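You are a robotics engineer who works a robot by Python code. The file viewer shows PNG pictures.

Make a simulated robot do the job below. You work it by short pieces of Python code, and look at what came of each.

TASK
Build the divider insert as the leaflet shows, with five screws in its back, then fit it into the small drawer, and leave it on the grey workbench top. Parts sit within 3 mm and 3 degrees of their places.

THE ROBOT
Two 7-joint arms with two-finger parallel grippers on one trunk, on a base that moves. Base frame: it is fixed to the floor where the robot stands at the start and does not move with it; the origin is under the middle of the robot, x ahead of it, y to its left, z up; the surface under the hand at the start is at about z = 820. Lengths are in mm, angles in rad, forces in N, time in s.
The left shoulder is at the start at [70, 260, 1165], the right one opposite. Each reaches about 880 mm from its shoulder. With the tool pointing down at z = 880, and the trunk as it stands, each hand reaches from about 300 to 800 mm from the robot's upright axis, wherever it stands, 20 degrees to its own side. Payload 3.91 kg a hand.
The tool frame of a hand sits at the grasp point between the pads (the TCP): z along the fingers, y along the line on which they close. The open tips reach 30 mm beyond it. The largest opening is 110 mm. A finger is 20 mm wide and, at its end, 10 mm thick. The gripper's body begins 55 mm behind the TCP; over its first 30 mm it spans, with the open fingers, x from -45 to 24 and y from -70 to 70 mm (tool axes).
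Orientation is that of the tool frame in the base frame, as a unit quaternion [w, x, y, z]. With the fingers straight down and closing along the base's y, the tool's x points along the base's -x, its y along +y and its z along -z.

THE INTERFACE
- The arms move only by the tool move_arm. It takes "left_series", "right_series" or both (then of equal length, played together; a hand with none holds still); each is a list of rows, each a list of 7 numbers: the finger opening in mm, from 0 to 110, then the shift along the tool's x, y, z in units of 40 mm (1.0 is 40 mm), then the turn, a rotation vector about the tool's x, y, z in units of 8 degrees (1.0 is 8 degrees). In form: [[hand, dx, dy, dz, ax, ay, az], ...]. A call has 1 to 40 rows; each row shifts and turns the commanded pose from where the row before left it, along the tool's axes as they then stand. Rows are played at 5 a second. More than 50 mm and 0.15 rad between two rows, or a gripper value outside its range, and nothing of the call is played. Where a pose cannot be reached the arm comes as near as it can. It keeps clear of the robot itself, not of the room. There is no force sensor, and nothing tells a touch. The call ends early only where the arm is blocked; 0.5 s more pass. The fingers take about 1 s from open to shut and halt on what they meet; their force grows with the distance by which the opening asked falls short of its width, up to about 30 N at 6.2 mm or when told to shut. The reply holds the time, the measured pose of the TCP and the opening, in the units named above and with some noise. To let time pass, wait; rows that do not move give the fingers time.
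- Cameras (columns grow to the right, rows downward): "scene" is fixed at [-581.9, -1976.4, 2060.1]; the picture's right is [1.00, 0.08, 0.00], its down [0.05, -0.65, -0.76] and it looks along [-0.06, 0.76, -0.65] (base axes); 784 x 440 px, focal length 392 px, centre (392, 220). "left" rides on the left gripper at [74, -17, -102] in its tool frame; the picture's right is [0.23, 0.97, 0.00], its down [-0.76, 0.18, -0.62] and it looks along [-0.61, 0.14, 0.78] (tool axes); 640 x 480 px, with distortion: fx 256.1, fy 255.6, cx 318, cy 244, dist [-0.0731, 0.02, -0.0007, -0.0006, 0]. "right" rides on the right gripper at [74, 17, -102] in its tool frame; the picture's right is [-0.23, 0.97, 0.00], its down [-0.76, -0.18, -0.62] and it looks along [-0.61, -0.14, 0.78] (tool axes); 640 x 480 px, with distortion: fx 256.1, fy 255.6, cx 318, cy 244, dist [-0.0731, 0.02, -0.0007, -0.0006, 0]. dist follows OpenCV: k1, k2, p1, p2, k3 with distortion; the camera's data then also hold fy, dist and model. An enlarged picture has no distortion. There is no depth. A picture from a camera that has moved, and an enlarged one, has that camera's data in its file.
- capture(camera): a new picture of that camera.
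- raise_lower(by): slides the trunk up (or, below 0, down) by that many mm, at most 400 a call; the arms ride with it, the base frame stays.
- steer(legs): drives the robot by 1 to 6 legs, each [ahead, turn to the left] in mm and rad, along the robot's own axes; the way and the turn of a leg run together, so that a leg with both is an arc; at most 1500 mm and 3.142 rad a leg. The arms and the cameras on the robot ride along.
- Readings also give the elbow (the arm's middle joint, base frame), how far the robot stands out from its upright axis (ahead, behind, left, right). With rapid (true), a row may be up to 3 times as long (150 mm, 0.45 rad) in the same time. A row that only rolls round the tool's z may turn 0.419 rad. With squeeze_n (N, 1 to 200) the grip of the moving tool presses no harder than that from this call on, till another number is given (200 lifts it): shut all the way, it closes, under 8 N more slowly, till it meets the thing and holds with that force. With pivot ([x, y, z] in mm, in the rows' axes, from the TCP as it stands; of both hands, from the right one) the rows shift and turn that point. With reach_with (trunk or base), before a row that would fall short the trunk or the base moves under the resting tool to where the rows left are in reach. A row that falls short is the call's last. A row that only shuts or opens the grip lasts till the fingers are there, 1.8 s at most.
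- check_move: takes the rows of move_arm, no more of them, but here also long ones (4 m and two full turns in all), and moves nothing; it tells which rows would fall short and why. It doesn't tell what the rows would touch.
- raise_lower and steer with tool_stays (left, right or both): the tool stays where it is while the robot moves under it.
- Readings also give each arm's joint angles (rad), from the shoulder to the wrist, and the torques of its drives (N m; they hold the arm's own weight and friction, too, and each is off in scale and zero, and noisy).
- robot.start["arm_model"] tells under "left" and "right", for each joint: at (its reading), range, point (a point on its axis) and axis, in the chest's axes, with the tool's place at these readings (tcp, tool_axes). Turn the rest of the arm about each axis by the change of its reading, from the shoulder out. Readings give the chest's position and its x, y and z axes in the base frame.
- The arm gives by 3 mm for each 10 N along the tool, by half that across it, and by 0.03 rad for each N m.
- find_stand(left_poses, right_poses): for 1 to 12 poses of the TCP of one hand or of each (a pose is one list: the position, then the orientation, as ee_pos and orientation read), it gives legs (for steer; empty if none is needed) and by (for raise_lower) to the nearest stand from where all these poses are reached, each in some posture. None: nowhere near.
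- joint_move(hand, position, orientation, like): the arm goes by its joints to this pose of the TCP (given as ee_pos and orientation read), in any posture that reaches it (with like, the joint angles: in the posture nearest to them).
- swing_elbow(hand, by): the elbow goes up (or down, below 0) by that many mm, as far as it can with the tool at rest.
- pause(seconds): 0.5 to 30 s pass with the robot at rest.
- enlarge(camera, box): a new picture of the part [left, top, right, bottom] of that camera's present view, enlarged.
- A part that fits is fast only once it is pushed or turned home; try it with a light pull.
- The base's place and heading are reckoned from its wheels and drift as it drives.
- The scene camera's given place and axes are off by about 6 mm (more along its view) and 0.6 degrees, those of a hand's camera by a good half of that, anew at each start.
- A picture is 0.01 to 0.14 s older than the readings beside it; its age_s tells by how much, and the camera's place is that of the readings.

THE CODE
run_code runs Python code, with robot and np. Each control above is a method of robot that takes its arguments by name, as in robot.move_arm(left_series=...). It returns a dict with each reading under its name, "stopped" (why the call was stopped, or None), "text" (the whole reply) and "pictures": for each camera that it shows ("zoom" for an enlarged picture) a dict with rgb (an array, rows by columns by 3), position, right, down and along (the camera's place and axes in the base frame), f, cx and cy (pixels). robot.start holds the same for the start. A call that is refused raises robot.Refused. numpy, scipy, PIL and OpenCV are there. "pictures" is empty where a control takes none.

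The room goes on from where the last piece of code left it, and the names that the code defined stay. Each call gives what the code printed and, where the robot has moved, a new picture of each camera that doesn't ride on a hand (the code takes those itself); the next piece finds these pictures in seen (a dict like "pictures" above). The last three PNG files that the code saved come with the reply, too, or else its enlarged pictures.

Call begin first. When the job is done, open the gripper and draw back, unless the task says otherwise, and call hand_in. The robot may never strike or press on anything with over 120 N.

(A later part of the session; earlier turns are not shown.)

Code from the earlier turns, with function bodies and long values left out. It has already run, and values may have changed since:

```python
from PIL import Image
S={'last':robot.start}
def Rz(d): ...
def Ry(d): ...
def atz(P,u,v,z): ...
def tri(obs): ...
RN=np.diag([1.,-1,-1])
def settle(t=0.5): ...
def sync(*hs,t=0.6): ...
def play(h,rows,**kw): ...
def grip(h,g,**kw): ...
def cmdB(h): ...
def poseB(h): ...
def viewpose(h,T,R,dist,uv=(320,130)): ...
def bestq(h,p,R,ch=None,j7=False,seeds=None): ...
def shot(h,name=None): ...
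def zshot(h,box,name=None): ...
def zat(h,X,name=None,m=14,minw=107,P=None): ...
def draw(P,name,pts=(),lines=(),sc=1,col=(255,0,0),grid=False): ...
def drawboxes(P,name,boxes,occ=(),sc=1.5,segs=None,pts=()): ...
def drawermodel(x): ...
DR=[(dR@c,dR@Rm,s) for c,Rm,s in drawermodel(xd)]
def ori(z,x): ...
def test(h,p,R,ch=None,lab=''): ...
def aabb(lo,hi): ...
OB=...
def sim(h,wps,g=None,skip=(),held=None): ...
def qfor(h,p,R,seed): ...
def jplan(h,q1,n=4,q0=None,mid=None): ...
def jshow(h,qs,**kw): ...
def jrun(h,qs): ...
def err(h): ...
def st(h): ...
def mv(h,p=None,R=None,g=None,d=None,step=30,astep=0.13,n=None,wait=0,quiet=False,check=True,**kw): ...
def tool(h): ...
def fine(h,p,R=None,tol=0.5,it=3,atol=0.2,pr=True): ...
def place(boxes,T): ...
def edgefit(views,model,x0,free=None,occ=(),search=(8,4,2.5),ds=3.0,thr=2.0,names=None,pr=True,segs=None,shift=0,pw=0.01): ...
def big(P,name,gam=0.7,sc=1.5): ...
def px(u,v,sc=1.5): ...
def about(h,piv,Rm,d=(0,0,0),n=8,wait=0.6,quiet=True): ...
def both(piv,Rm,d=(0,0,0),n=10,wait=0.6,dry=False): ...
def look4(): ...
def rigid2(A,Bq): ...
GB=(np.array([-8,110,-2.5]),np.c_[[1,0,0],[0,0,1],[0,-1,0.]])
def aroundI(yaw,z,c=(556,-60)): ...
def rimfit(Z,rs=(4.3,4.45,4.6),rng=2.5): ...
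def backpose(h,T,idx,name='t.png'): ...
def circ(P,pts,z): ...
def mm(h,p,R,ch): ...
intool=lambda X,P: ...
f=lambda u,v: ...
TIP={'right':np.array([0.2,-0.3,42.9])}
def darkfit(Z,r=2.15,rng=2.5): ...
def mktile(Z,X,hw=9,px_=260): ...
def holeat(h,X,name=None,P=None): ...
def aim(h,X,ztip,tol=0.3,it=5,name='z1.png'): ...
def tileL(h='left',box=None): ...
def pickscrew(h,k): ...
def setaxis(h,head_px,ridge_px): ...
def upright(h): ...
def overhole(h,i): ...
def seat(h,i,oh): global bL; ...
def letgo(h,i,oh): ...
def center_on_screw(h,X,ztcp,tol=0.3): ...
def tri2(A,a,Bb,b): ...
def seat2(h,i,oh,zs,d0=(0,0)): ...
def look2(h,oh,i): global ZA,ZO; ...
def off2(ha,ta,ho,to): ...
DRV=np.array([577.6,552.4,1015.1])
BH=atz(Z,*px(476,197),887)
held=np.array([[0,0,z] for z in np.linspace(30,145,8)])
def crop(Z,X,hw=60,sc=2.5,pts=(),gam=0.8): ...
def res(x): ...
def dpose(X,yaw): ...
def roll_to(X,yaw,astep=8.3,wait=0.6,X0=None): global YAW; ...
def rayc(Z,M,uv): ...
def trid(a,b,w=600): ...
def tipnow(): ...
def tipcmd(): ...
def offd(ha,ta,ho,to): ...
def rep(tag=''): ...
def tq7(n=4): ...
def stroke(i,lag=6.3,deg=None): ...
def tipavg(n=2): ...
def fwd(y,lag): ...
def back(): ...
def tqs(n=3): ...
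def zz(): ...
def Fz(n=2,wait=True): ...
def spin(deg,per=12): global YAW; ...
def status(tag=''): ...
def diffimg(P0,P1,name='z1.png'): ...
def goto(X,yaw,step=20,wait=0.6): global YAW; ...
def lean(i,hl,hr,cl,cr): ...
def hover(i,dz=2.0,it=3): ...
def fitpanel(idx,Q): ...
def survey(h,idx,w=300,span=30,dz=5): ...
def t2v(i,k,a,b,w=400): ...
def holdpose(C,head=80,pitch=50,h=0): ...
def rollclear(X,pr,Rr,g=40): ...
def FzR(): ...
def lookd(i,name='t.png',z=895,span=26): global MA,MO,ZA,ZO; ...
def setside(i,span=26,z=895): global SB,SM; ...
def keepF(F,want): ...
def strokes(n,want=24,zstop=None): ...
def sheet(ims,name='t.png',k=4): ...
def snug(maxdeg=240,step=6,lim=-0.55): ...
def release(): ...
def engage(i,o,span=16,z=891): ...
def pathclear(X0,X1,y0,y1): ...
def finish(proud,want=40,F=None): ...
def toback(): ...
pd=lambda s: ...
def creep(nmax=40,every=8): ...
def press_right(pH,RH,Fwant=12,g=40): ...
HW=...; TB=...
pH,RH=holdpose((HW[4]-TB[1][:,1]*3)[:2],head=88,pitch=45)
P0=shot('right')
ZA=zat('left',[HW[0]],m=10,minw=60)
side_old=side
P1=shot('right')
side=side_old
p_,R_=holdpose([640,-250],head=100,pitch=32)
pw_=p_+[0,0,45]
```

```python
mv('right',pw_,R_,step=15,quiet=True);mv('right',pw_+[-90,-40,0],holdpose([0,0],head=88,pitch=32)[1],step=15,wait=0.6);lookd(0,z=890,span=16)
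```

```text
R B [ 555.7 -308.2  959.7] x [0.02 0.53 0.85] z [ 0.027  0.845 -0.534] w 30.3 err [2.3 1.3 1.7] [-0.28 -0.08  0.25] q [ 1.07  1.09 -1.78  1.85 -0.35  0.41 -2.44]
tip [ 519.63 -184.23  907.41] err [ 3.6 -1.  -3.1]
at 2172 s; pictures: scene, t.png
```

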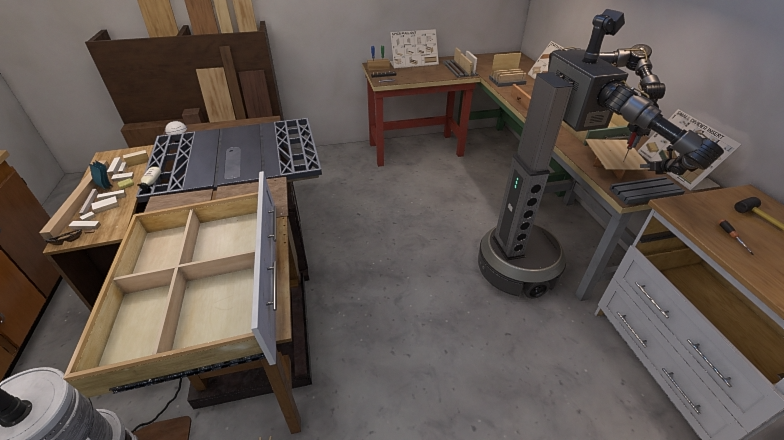

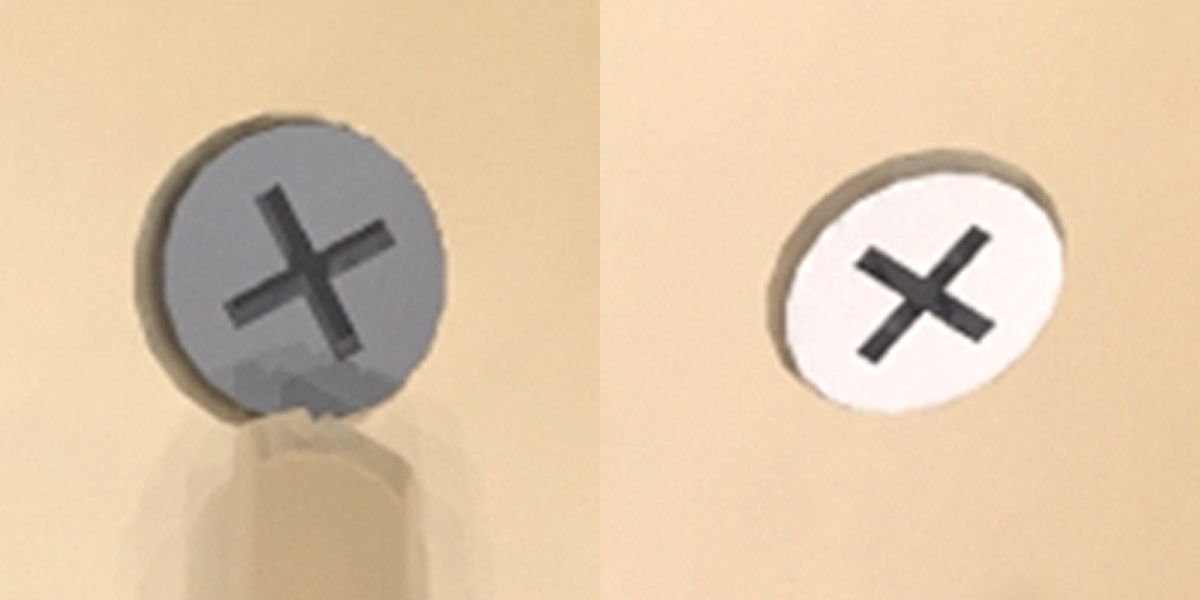

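```python
d=lean(0,(309,273),(924,295),(291,274),(916,281))
goto(np.r_[HW[0][:2],950],0,wait=0.6)
p,R=tool('left');X=p+R@TIP['left']
ZA=zat('left',[X],m=10,minw=60);ZO=zat('right',[X],m=10,minw=60);a,MA=crop(ZA,X,100,3,pts=[X]);b,MO=crop(ZO,X,100,3,pts=[X]);Image.fromarray(np.hstack([a,b])).save('t.png')
ZR=zat('right',[X,X+[0,0,80]],m=12,minw=107);draw(ZR,'z2.png',pts=[X+[0,0,k] for k in (0,9,30,60,80)],sc=1.5,col=(0,255,0))
```

```text
head [ 518.06 -184.77  890.01] hole [ 517.94 -184.31  890.06] gap [ 0.06 -0.   -0.02] head-hole [ 0.14 -0.46 -0.06]
at 2174 s; pictures: scene, t.png, z2.png
```

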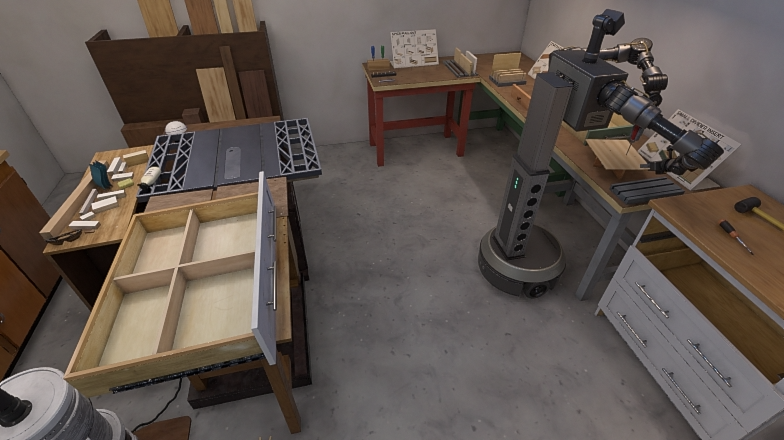

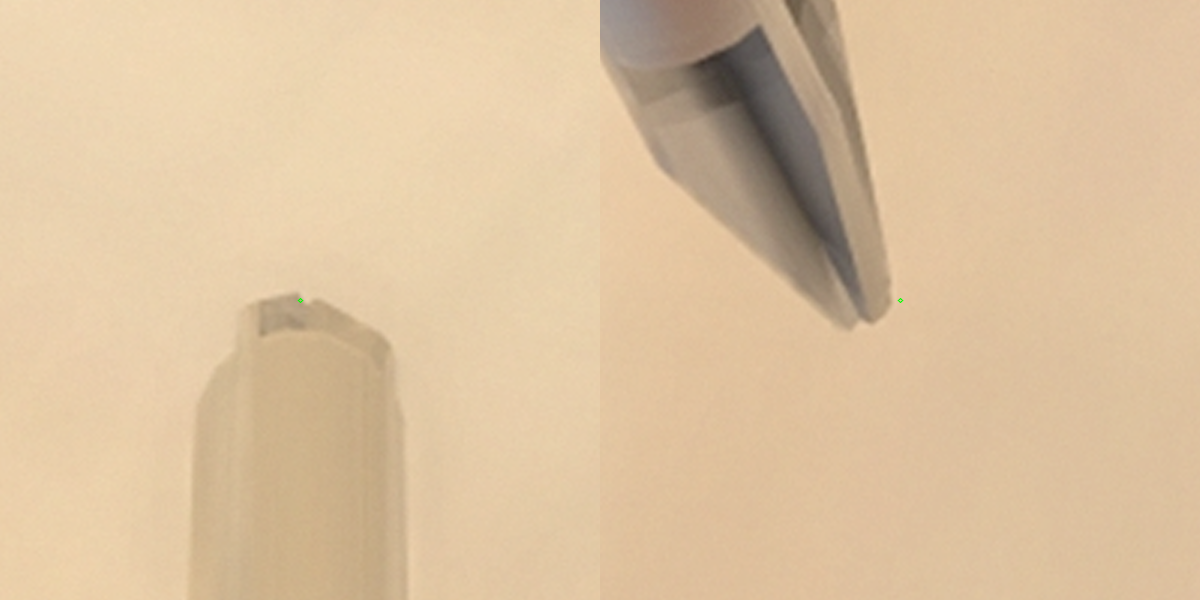

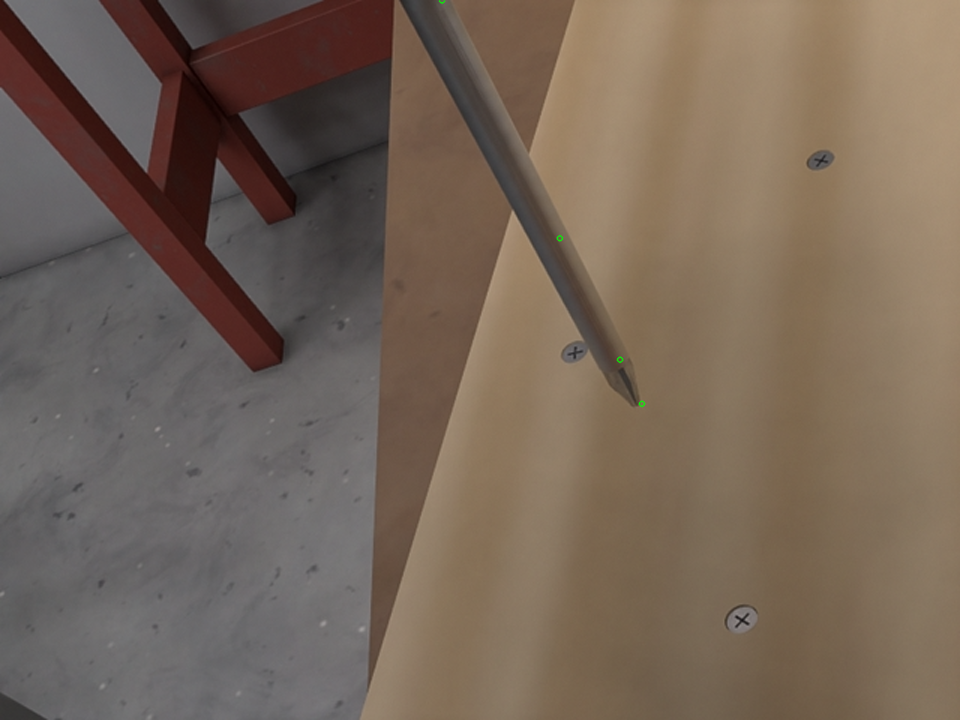

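```python
A_,B_=trid((300,314),(866,316));tp=intool((A_+B_)/2,ZA);print(tp);TIP['left']=np.array([tp[0],tp[1],135.2])
sim('left',[dpose([530,-50,975],0),dpose([555,300,975],0),dpose([576,553,975],0),dpose([576,553,915],0)],g=27,held=held)
goto([530,-50,975],0,step=25,wait=0);goto([555,300,975],0,step=25,wait=0);goto([576,553,975],0,step=25,wait=0.6)
Z1=zat('left',[BH],m=15,minw=80);draw(Z1,'z1.png',pts=[BH],sc=1.5,col=(0,255,0))
goto([576,553,925],0,step=12);Z2=zat('left',[BH],m=15,minw=80);draw(Z2,'z2.png',pts=[BH,tipnow()],sc=1.5,col=(0,255,0))
```

```text
[ -0.935   0.227 135.128]
[ 531.  -50. 1110.] hand (167.1, 'back') arm (332.1, 'back') load (52.1, 'back') other 119 q [ 1.83  0.02 -1.79  2.05 -1.26  0.13  0.45] e 0
[ 556.  300. 1110.] hand (158.4, 'drawer') arm (323.4, 'drawer') load (43.4, 'drawer') other 265 q [ 1.94  1.   -1.99  2.21 -1.37  0.09 -0.39] e 0
[ 577.  553. 1110.] hand (83.0, 'drivers') arm (236.0, 'drivers') load (57.3, 'drawer') other 583 q [ 2.18  1.23 -2.38  1.49 -1.36  0.21 -1.37] e 0
[ 577.  553. 1050.] hand (52.8, 'drivers') arm (177.8, 'drivers') load (17.2, 'drivers') other 790 q [ 2.03  1.23 -2.4   1.48 -1.19  0.18 -1.35] e 0
every row is in reach
at 2185 s; pictures: scene, z1.png, z2.png
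```

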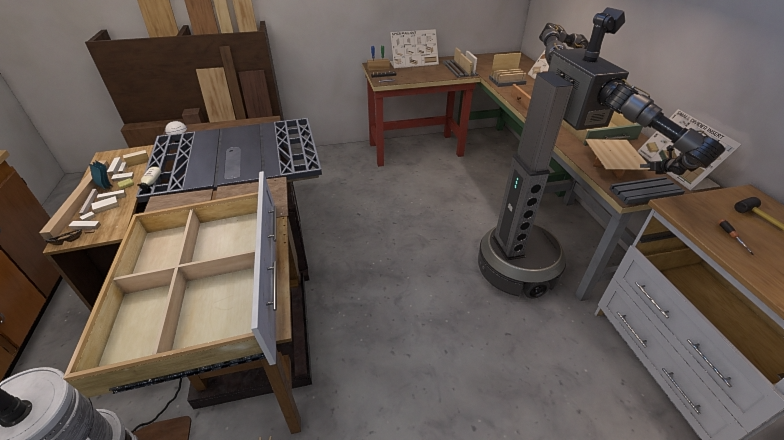

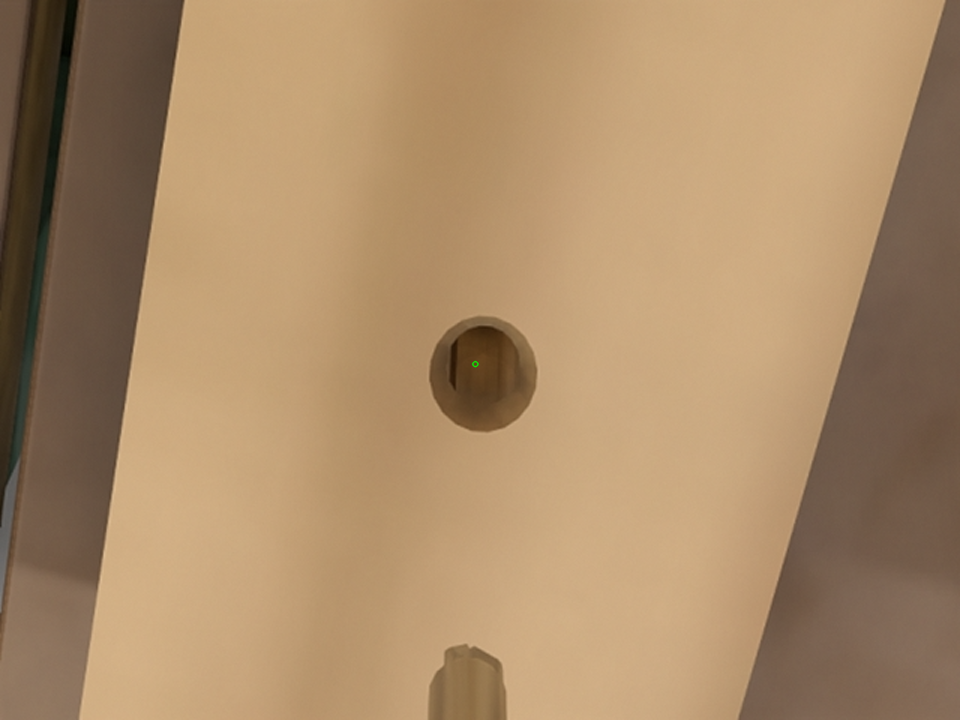

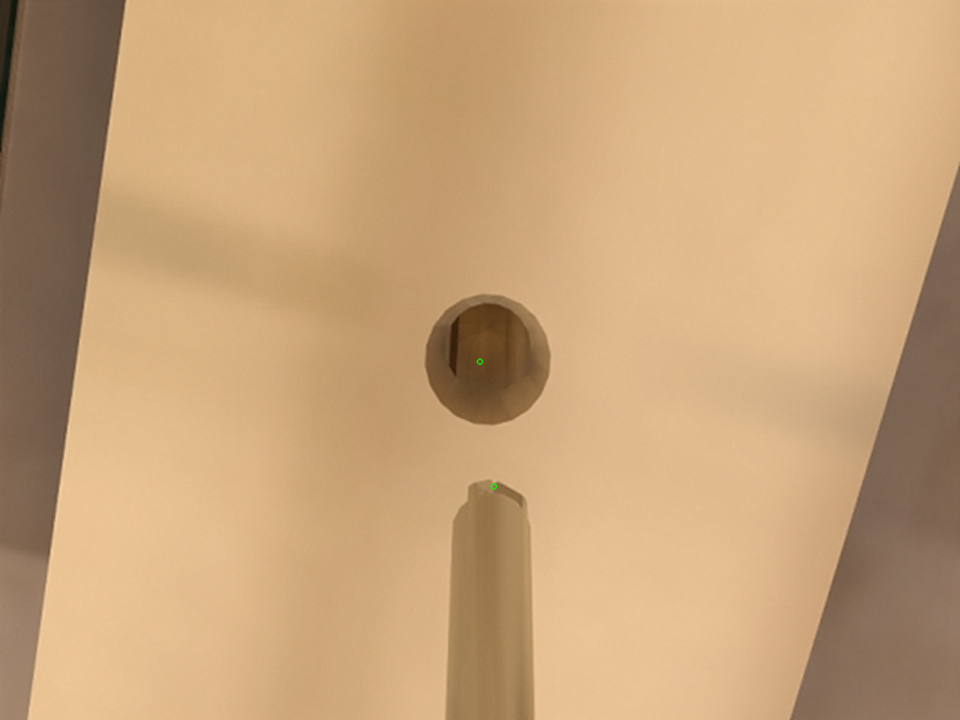

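```python
goto([576,553,925],80,step=12);Z3=zat('left',[BH],m=15,minw=80);draw(Z3,'z2.png',pts=[BH,tipnow()],sc=1.5,col=(0,255,0))
```

```text
at 2188 s; pictures: scene, z2.png
```

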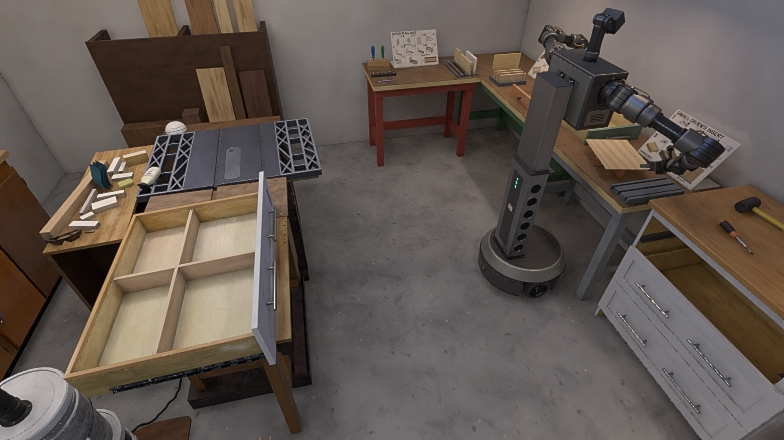

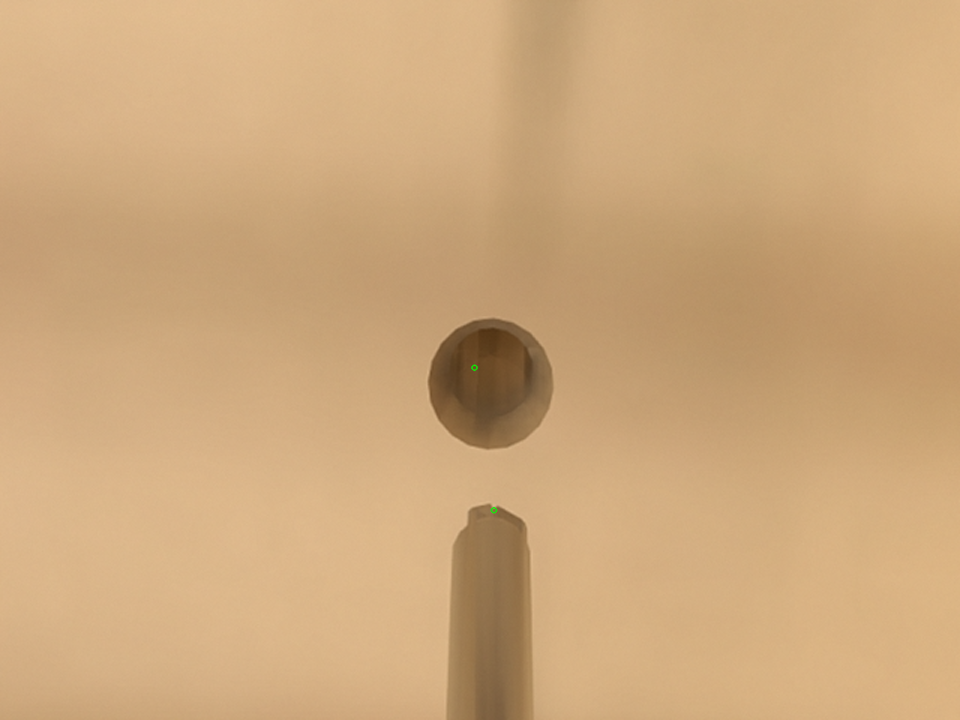

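```python
BH,e=tri([(Z1,*px(483,374)),(Z2,*px(488,359)),(Z3,*px(490,383))]);print(BH,e)
goto(np.r_[BH[:2],905],0,step=12)
for k in range(2):
    e=BH+[0,0,4]-tipnow();print(e.round(1));mv('left',d=e,step=4,wait=0.7,quiet=True)
Z2=zat('left',[BH],m=15,minw=80);draw(Z2,'z1.png',pts=[BH,tipnow()],sc=1.5,col=(0,255,0));print(tipnow()-BH)
free=tipnow()-tipcmd();mv('left',d=[0,0,-16],step=2,wait=0.6,quiet=True);print((tipnow()-tipcmd()-free).round(1))
Z2=zat('left',[BH],m=15,minw=80);big(Z2,'z2.png')
```

```text
[575.405 552.624 891.094] [0.9, 0.44, 0.52]
[ 0.4  0.8 -9.9]
[ 1.1 -1.7 -0.5]
[ 0.511 -0.662  4.363]
[ 1.2 -0.4 -0.4]
at 2196 s; pictures: scene, z1.png, z2.png
```

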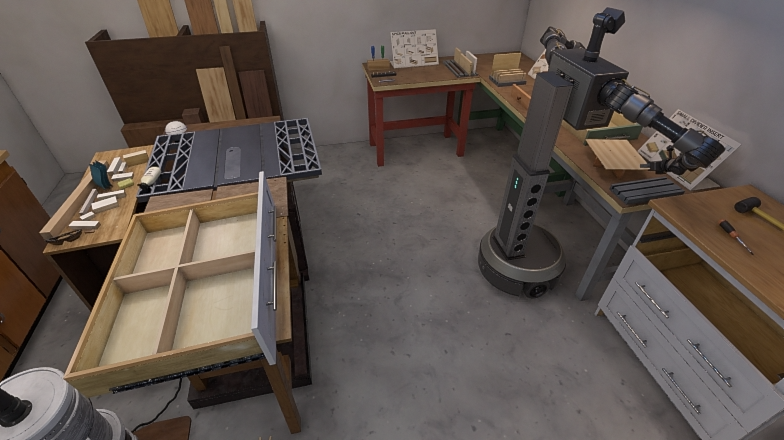

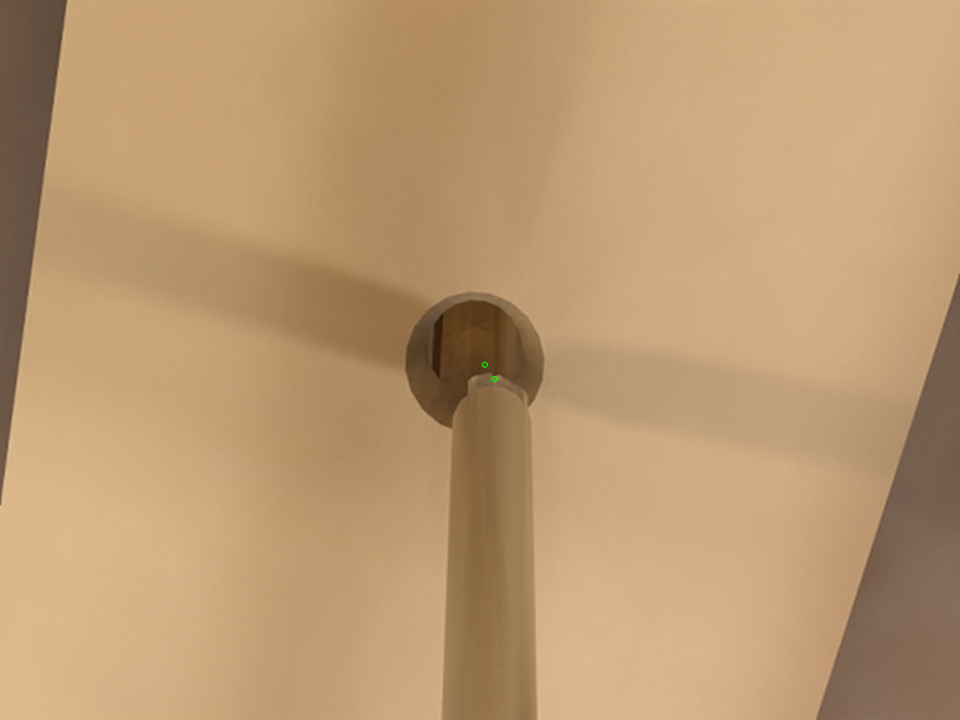

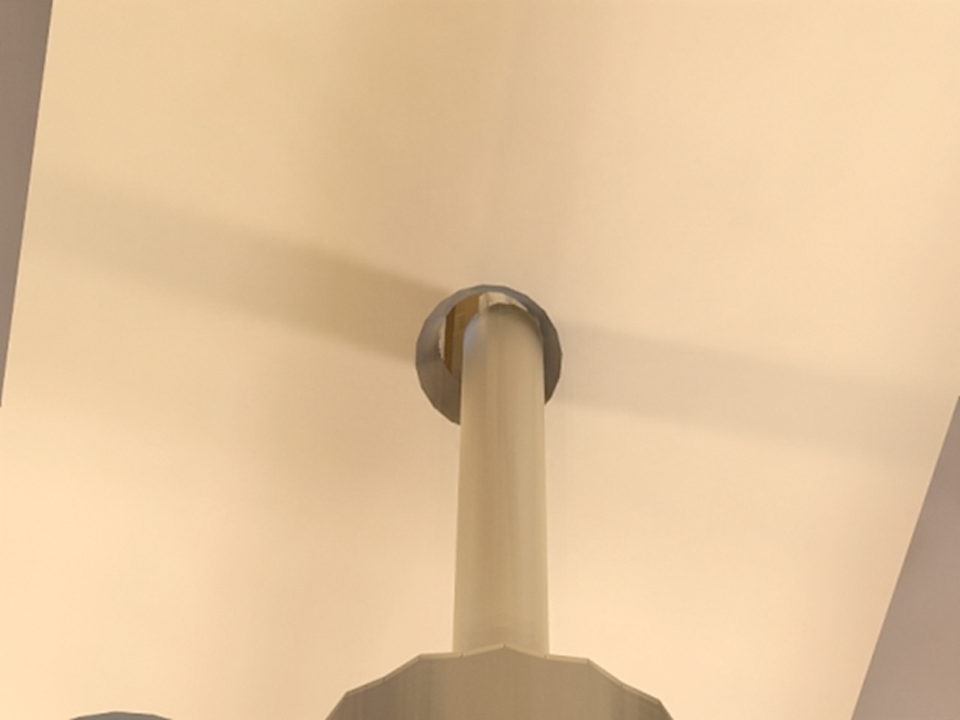

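```python
mv('left',d=[0,0.8,-20],step=4,wait=0.5,quiet=True);print(tipnow().round(1),(tipnow()-tipcmd()-free).round(1))
mv('left',d=[0,0,830-tipnow()[2]],step=4,wait=0.5,quiet=True);print(tipnow().round(1),(tipnow()-tipcmd()-free).round(1))
for k in range(4):
    mv('left',d=[0,0,-1.6],n=2,wait=0.5,quiet=True);l=(tipnow()-tipcmd()-free);print(tipnow().round(1),l.round(1))
    if l[2]>1.3 or tipnow()[2]<824.8: break
play('left',[[g,0,0,0,0,0,0] for g in (20,26,30,35,42,50,50)]);settle();mv('left',d=[0,0,30],step=6,quiet=True);mv('left',d=[0,0,75],step=12,wait=0.6)
Z=zat('left',[DRV,DRV-[0,0,100]],m=25,minw=107);draw(Z,'z2.png',pts=[DRV],lines=[np.array([DRV+[8,0,0],DRV-[8,0,0]])],sc=1.5,col=(0,255,0))
```

```text
[576.7 553.4 858.4] [ 0.8  0.6 -1. ]
[576.5 553.4 831.7] [0.6 0.6 0.7]
[576.5 553.6 829.9] [0.6 0.8 0.5]
[576.5 552.6 827.4] [ 0.6 -0.2 -0.4]
[575.9 553.  827.2] [-0.1  0.2  0.9]
[575.8 552.2 826. ] [-0.1 -0.5  1.4]
L B [ 577.5  551.  1064.4] x [ 1.  0. -0.] z [-0.003  0.01  -1.   ] w 50.0 err [-0.4 -1.8  0.5] [0.6  0.14 0.25] q [ 1.86  1.27 -2.1   1.46 -1.34  0.1  -1.38]
at 2212 s; pictures: scene, z2.png
```

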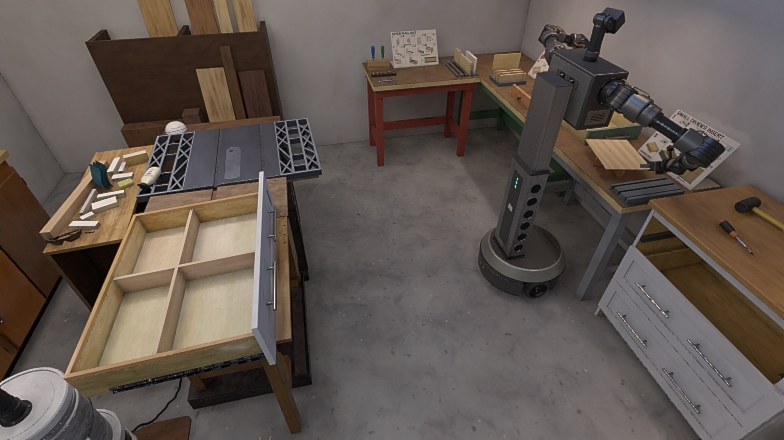

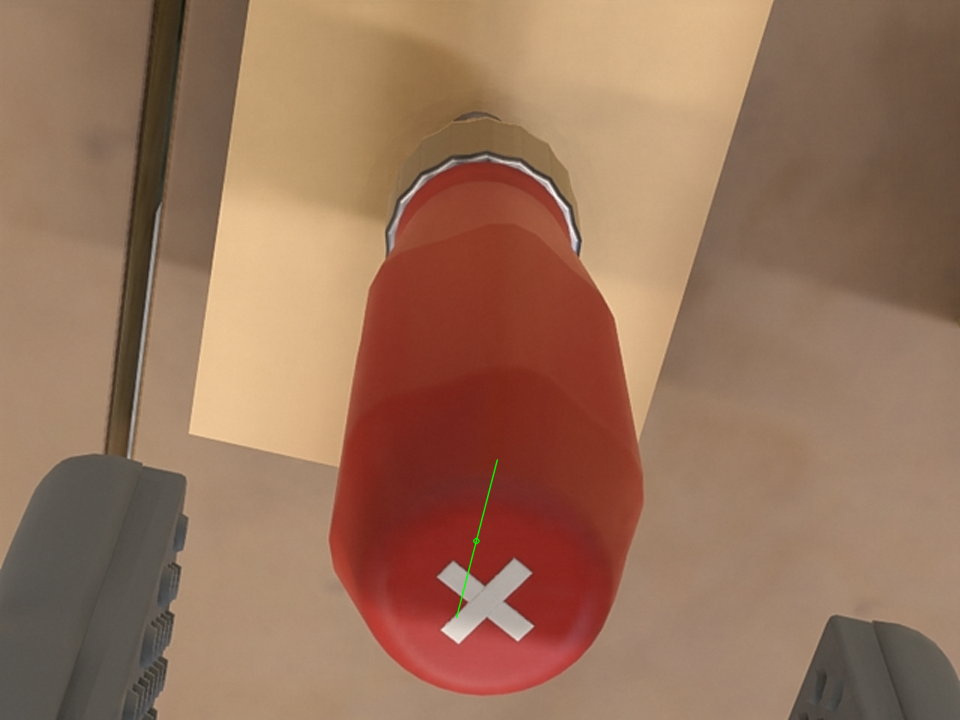

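```python
D1=atz(Z,*px(486,600),1015.1);print(D1)
G0=(D1[:2]*0.65+BH[:2]*0.35)
mv('left',np.r_[G0,1010],RN,step=12,quiet=True);mv('left',np.r_[G0,968],RN,g=45,step=8,wait=0.5,quiet=True);fine('left',np.r_[G0,968],RN,tol=0.9,it=2,atol=0.5)
play('left',[[g,0,0,0,0,0,0] for g in (40,36,33,31)]);grip('left',0);settle();print(S['last']['left_width'])
p0,R0=cmdB('left');mv('left',p0+np.r_[(BH[:2]+[0.8,0]-G0)*0.7,1.2],R0,n=2,quiet=True)
p0,R0=cmdB('left');mv('left',p0,Rz(-59)@R0,astep=0.1,wait=0.5,quiet=True);print(err('left'))
mv('left',d=[0,0,-1.2],n=2,quiet=True)
play('left',[[g,0,0,0,0,0,0] for g in (20,26,30,35,42,46,46)]);settle();mv('left',d=[0,0,30],step=6,quiet=True);mv('left',d=[0,0,75],step=12,quiet=True)
mv('left',R=RN,wait=0.6)
Z=zat('left',[DRV,DRV-[0,0,100]],m=25,minw=107);draw(Z,'z2.png',pts=[DRV],lines=[np.array([DRV+[8,0,0],DRV-[8,0,0]])],sc=1.5,col=(0,255,0))
```

```text
[ 571.986  550.127 1015.1  ]
fine left 2 [ 0.47  0.1  -0.17] [0.15 0.04 0.24]
27.1
(array([ 0.336,  0.042, -0.655]), array([0.459, 0.392, 0.011]))
L B [ 575.7  551.8 1073.5] x [ 1.    0.   -0.01] z [-0.006  0.003 -1.   ] w 45.4 err [1.  0.4 0. ] [0.16 0.32 0.13] q [ 1.89  1.28 -2.09  1.47 -1.38  0.11 -1.39]
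at 2233 s; pictures: scene, z2.png
```

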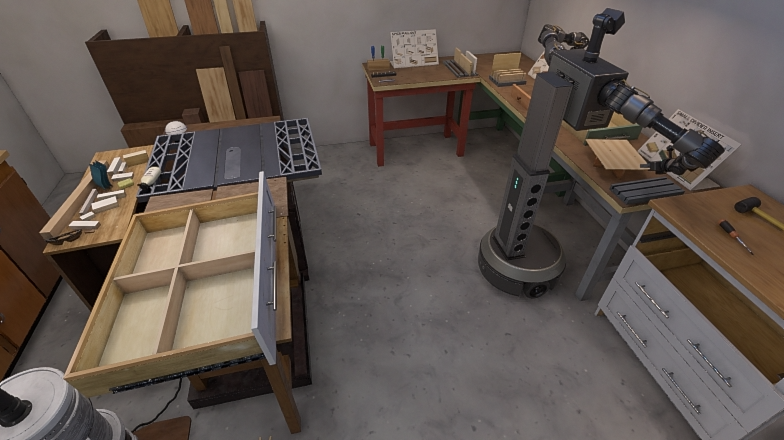

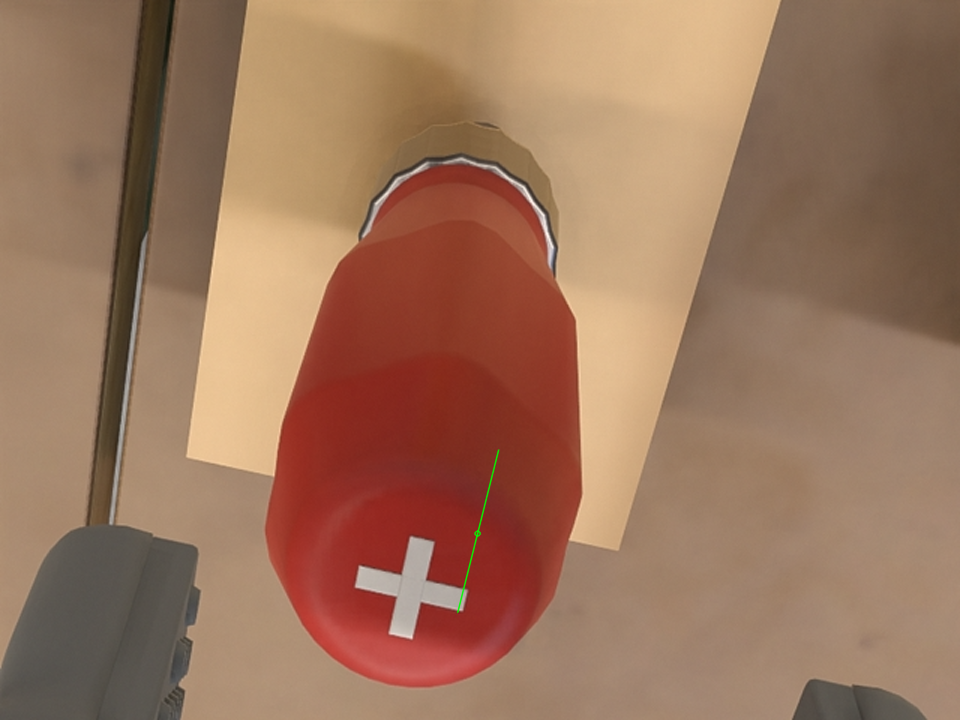

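```python
print(GB, DR)
OB['drivers'][0]=(np.array([620.,553.5,918]),np.eye(3),np.array([116.,37,196]))
print({k:[(b[0].round(),b[2]) for b in v] for k,v in OB.items()})
```

```text
(array([ -8. , 110. ,  -2.5]), array([[ 1.,  0.,  0.],
       [ 0.,  0., -1.],
       [ 0.,  1.,  0.]])) [(array([900.609, 313.113, 863.95 ]), array([[ 1., -0.,  0.],
       [ 0.,  1.,  0.],
       [ 0.,  0.,  1.]]), array([ 13.387, 278.692,  87.899])), (array([727.988, 445.699, 863.95 ]), array([[ 1., -0.,  0.],
       [ 0.,  1.,  0.],
       [ 0.,  0.,  1.]]), array([358.528,  13.387,  87.899])), (array([555.468, 312.981, 863.95 ]), array([[ 1., -0.,  0.],
       [ 0.,  1.,  0.],
       [ 0.,  0.,  1.]]), array([ 13.387, 278.692,  87.899])), (array([728.089, 180.395, 863.95 ]), array([[ 1., -0.,  0.],
       [ 0.,  1.,  0.],
       [ 0.,  0.,  1.]]), array([358.528,  13.387,  87.899])), (array([728.038, 313.047, 825.198]), array([[ 1., -0.,  0.],
       [ 0.,  1.,  0.],
       [ 0.,  0.,  1.]]), array([331.755, 251.918,  10.396])), (array([728.095, 164.356, 870.924]), array([[ 1., -0.,  0.],
       [ 0.,  1.,  0.],
       [ 0.,  0.,  1.]]), array([382.426,  18.691, 101.848]))]
{'table': [(array([685., 780., 800.]), array([ 650., 2440.,   40.]))], 'wall': [(array([1500.,    0., 1500.]), array([1000., 4000., 3000.]))], 'rack': [(array([ 562., -359.,  836.]), array([339., 138.,  33.]))], 'back': [(array([572., -69., 888.]), array([330., 250.,   5.]))], 'long': [(array([531.,  11., 852.]), array([188.3,  12. ,  65. ])), (array([ 532., -160.,  852.]), array([128.3,  12. ,  65. ])), (array([531., -90., 869.]), array([12.8, 12. , 32. ]))], 'cross': [(array([609., -90., 852.]), array([143.2,  12. ,  65. ])), (array([478., -90., 852.]), array([93.2, 12. , 65. ])), (array([531., -90., 836.]), array([12.8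, 12. , 32. ]))], 'drawer': [(array([901., 313., 864.]), array([ 13.387, 278.692,  87.899])), (array([728., 446., 864.]), array([358.528,  13.387,  87.899])), (array([555., 313., 864.]), array([ 13.387, 278.692,  87.899])), (array([728., 180., 864.]), array([358.528,  13.387,  87.899])), (array([728., 313., 825.]), array([331.755, 251.918,  10.396])), (array([728., 164., 871.]), array([382.426,  18.691, 101.848])), (array([730., 138., 872.]), array([140.,  45.,  25.]))], 'leaflet': [(array([ 875., -190.,  958.]), array([  8., 425., 310.]))], 'strip': [(array([754., -62., 835.]), array([ 42., 204.,  30.]))], 'chest': [(array([ 712., -992.,  475.]), array([ 575., 1015.,  950.]))], 'drivers': [(array([620., 554., 918.]), array([116.,  37., 196.])), (array([620., 552., 854.]), array([180.,  95.,  68.]))], 'load': [], 'screws': []}
at 2233 s; pictures: none, as the robot has not moved
```

```python
Hh=65.0
INS=[aabb([-165,-125,-5],[165,125,0]),aabb([-164.5,19,0],[164.5,31,65]),aabb([24,-124.5,0],[36,19,65]),aabb([24,31,0],[36,124.5,65])]
OB['long']=[];OB['cross']=[];OB['back']=place(INS,TB)
mv('left',[600,400,1110],RN,g=60,step=25,quiet=True);mv('left',[660,313,1090],RN,step=25,wait=0.7)
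PD=shot('left');drawboxes(PD,DR+OB['back'],'z1.png') if 0 else None
```

```text
L B [ 659.5  314.  1090. ] x [ 1.    0.   -0.01] z [-0.005  0.007 -1.   ] w 59.9 err [-0.5  1.  -0. ] [0.39 0.29 0.  ] q [ 1.86  0.83 -2.07  1.75 -1.26  0.14 -0.68]
at 2237 s; pictures: scene
```

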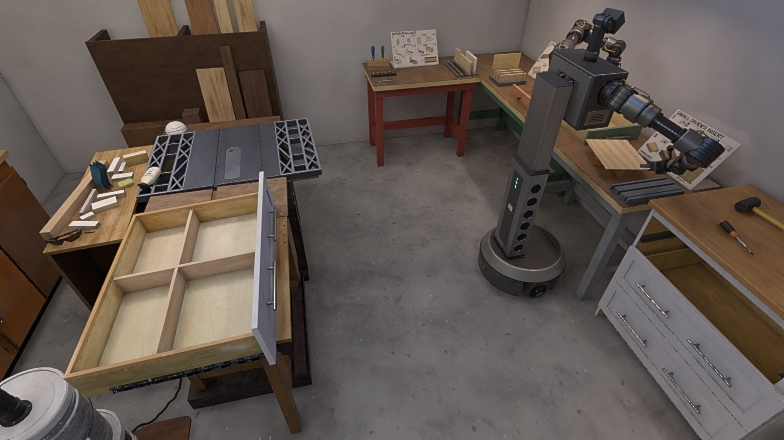

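```python
Rv=Ry(-38)@RN;pv=viewpose('left',[728,313,880],Rv,330,uv=(320,150));print(pv)
sim('left',[(pv,Rv)],g=110);mv('left',pv,Rv,g=110,step=25,wait=0.7)
PD=shot('left');drawboxes(PD,'z1.png',DR+OB['back']);big(PD,'z2.png')
```

```text
[ 618.939  321.908 1062.829]
[ 619.  322. 1063.] hand (135.5, 'drawer') arm (241.1, 'drivers') load  other 542 q [ 1.69  1.22 -2.07  2.28 -0.78 -0.75 -0.78] e 0
every row is in reach
L B [ 618.9  322.8 1061.8] x [0.79 0.   0.61] z [ 0.611  0.007 -0.792] w 110.1 err [-0.   0.9 -1. ] [0.17 0.34 0.4 ] q [ 1.66  1.22 -2.06  2.27 -0.77 -0.76 -0.79]
at 2240 s; pictures: scene, z1.png, z2.png
```

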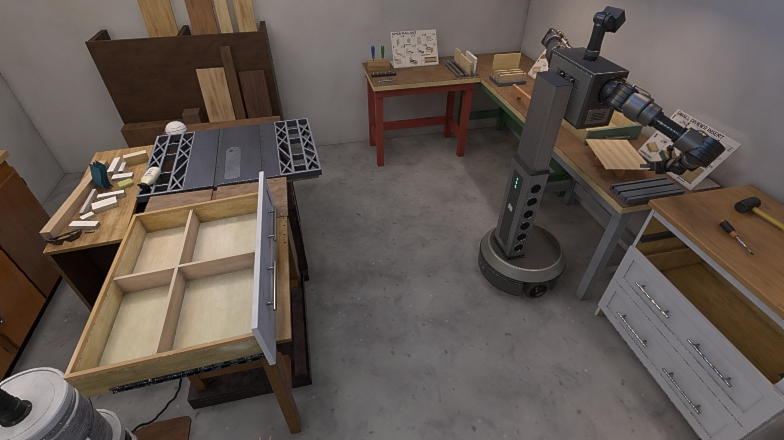

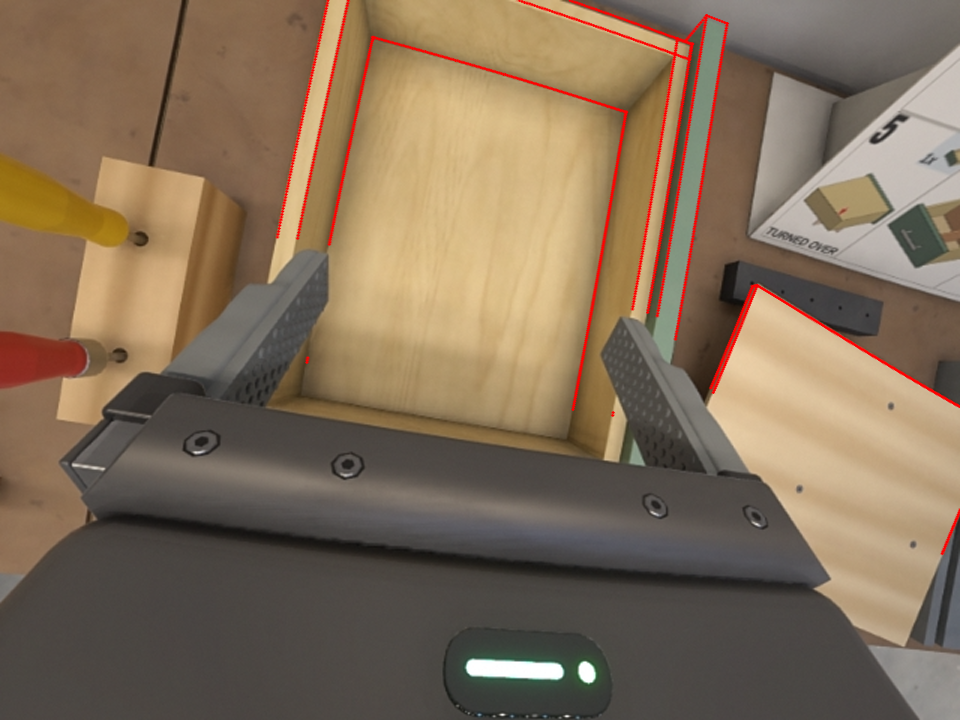

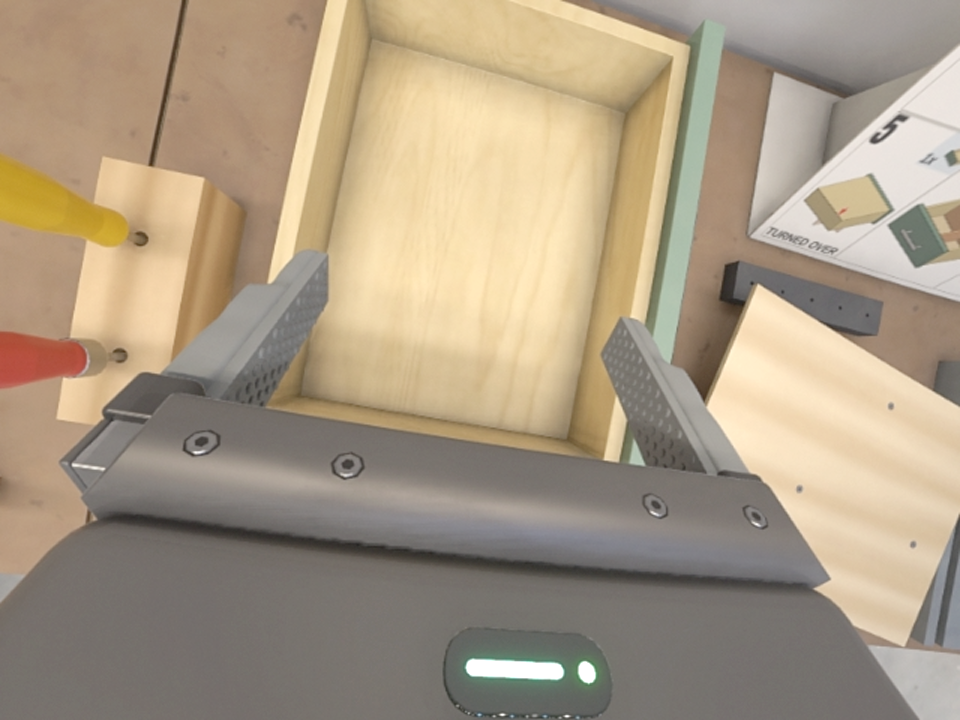

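```python
import inspect
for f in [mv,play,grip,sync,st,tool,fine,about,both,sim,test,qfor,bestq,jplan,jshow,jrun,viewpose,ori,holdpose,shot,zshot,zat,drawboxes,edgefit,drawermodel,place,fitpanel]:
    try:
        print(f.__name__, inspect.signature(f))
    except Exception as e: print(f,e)
st()
print(OB.keys())
print(INS)
print(DR)
print(TB)
```

```text
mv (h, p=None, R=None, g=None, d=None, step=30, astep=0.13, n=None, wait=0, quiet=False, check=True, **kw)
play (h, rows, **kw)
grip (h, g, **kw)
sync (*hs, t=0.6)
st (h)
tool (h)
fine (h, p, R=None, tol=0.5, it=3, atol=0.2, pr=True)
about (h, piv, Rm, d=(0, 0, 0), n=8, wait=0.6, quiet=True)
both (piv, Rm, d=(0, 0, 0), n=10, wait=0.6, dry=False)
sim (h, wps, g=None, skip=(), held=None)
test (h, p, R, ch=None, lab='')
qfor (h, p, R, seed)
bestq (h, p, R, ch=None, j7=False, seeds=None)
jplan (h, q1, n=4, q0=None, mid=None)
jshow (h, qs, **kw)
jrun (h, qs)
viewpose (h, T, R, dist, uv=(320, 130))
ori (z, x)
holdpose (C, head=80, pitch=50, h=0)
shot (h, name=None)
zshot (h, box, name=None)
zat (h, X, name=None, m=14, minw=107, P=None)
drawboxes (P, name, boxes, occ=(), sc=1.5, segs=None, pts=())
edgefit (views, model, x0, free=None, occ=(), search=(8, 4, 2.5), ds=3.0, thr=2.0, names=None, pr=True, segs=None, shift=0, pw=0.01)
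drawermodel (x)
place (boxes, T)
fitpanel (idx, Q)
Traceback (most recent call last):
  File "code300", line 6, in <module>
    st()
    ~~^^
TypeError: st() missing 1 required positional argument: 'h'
at 2240 s; pictures: none, as the robot has not moved
```

```python
print(OB.keys())
print(INS)
print(DR)
print(TB)
st('left');st('right')
```

```text
dict_keys(['table', 'wall', 'rack', 'back', 'long', 'cross', 'drawer', 'leaflet', 'strip', 'chest', 'drivers', 'load', 'screws'])
[(array([ 0. ,  0. , -2.5]), array([[1., 0., 0.],
       [0., 1., 0.],
       [0., 0., 1.]]), array([330., 250.,   5.])), (array([ 0. , 25. , 32.5]), array([[1., 0., 0.],
       [0., 1., 0.],
       [0., 0., 1.]]), array([329.,  12.,  65.])), (array([ 30.  , -52.75,  32.5 ]), array([[1., 0., 0.],
       [0., 1., 0.],
       [0., 0., 1.]]), array([ 12. , 143.5,  65. ])), (array([30.  , 77.75, 32.5 ]), array([[1., 0., 0.],
       [0., 1., 0.],
       [0., 0., 1.]]), array([12. , 93.5, 65. ]))]
[(array([900.609, 313.113, 863.95 ]), array([[ 1., -0.,  0.],
       [ 0.,  1.,  0.],
       [ 0.,  0.,  1.]]), array([ 13.387, 278.692,  87.899])), (array([727.988, 445.699, 863.95 ]), array([[ 1., -0.,  0.],
       [ 0.,  1.,  0.],
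       [ 0.,  0.,  1.]]), array([358.528,  13.387,  87.899])), (array([555.468, 312.981, 863.95 ]), array([[ 1., -0.,  0.],
       [ 0.,  1.,  0.],
       [ 0.,  0.,  1.]]), array([ 13.387, 278.692,  87.899])), (array([728.089, 180.395, 863.95 ]), array([[ 1., -0.,  0.],
       [ 0.,  1.,  0.],
       [ 0.,  0.,  1.]]), array([358.528,  13.387,  87.899])), (array([728.038, 313.047, 825.198]), array([[ 1., -0.,  0.],
       [ 0.,  1.,  0.],
       [ 0.,  0.,  1.]]), array([331.755, 251.918,  10.396])), (array([728.095, 164.356, 870.924]), array([[ 1., -0.,  0.],
       [ 0.,  1.,  0.],
       [ 0.,  0.,  1.]]), array([382.426,  18.691, 101.848]))]
(array([571.869, -69.484, 885.   ]), array([[-0.242, -0.97 , -0.   ],
       [-0.97 ,  0.242,  0.   ],
       [ 0.   ,  0.   , -1.   ]]))
L B [ 618.9  322.8 1061.8] x [0.79 0.   0.61] z [ 0.611  0.007 -0.792] w 110.1 err [-0.   0.9 -1. ] [0.17 0.34 0.4 ] q [ 1.66  1.22 -2.06  2.27 -0.77 -0.76 -0.79]
R B [ 555.4 -308.3  959.3] x [0.01 0.54 0.84] z [ 0.027  0.844 -0.536] w 30.3 err [1.9 1.2 1.3] [-0.4  -0.17  0.28] q [ 1.07  1.08 -1.81  1.82 -0.32  0.42 -2.45]
at 2240 s; pictures: none, as the robot has not moved
```

```python
r=robot.capture(camera='scene')
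P=r['pictures']['scene']
Image.fromarray(P['rgb']).resize((1568,880),Image.LANCZOS).save('s0.png')
PR=shot('right'); drawboxes(PR,'r0.png',OB['back'])
for k in OB: 
    if OB[k]: print(k,[np.round(x).tolist() for x in aabb(OB[k])] if True else '')
print(r.keys())
```

```text
Traceback (most recent call last):
  File "code303", line 6, in <module>
    if OB[k]: print(k,[np.round(x).tolist() for x in aabb(OB[k])] if True else '')
                                                     ~~~~^^^^^^^
TypeError: aabb() missing 1 required positional argument: 'hi'
at 2240 s; pictures: s0.png, r0.png
```

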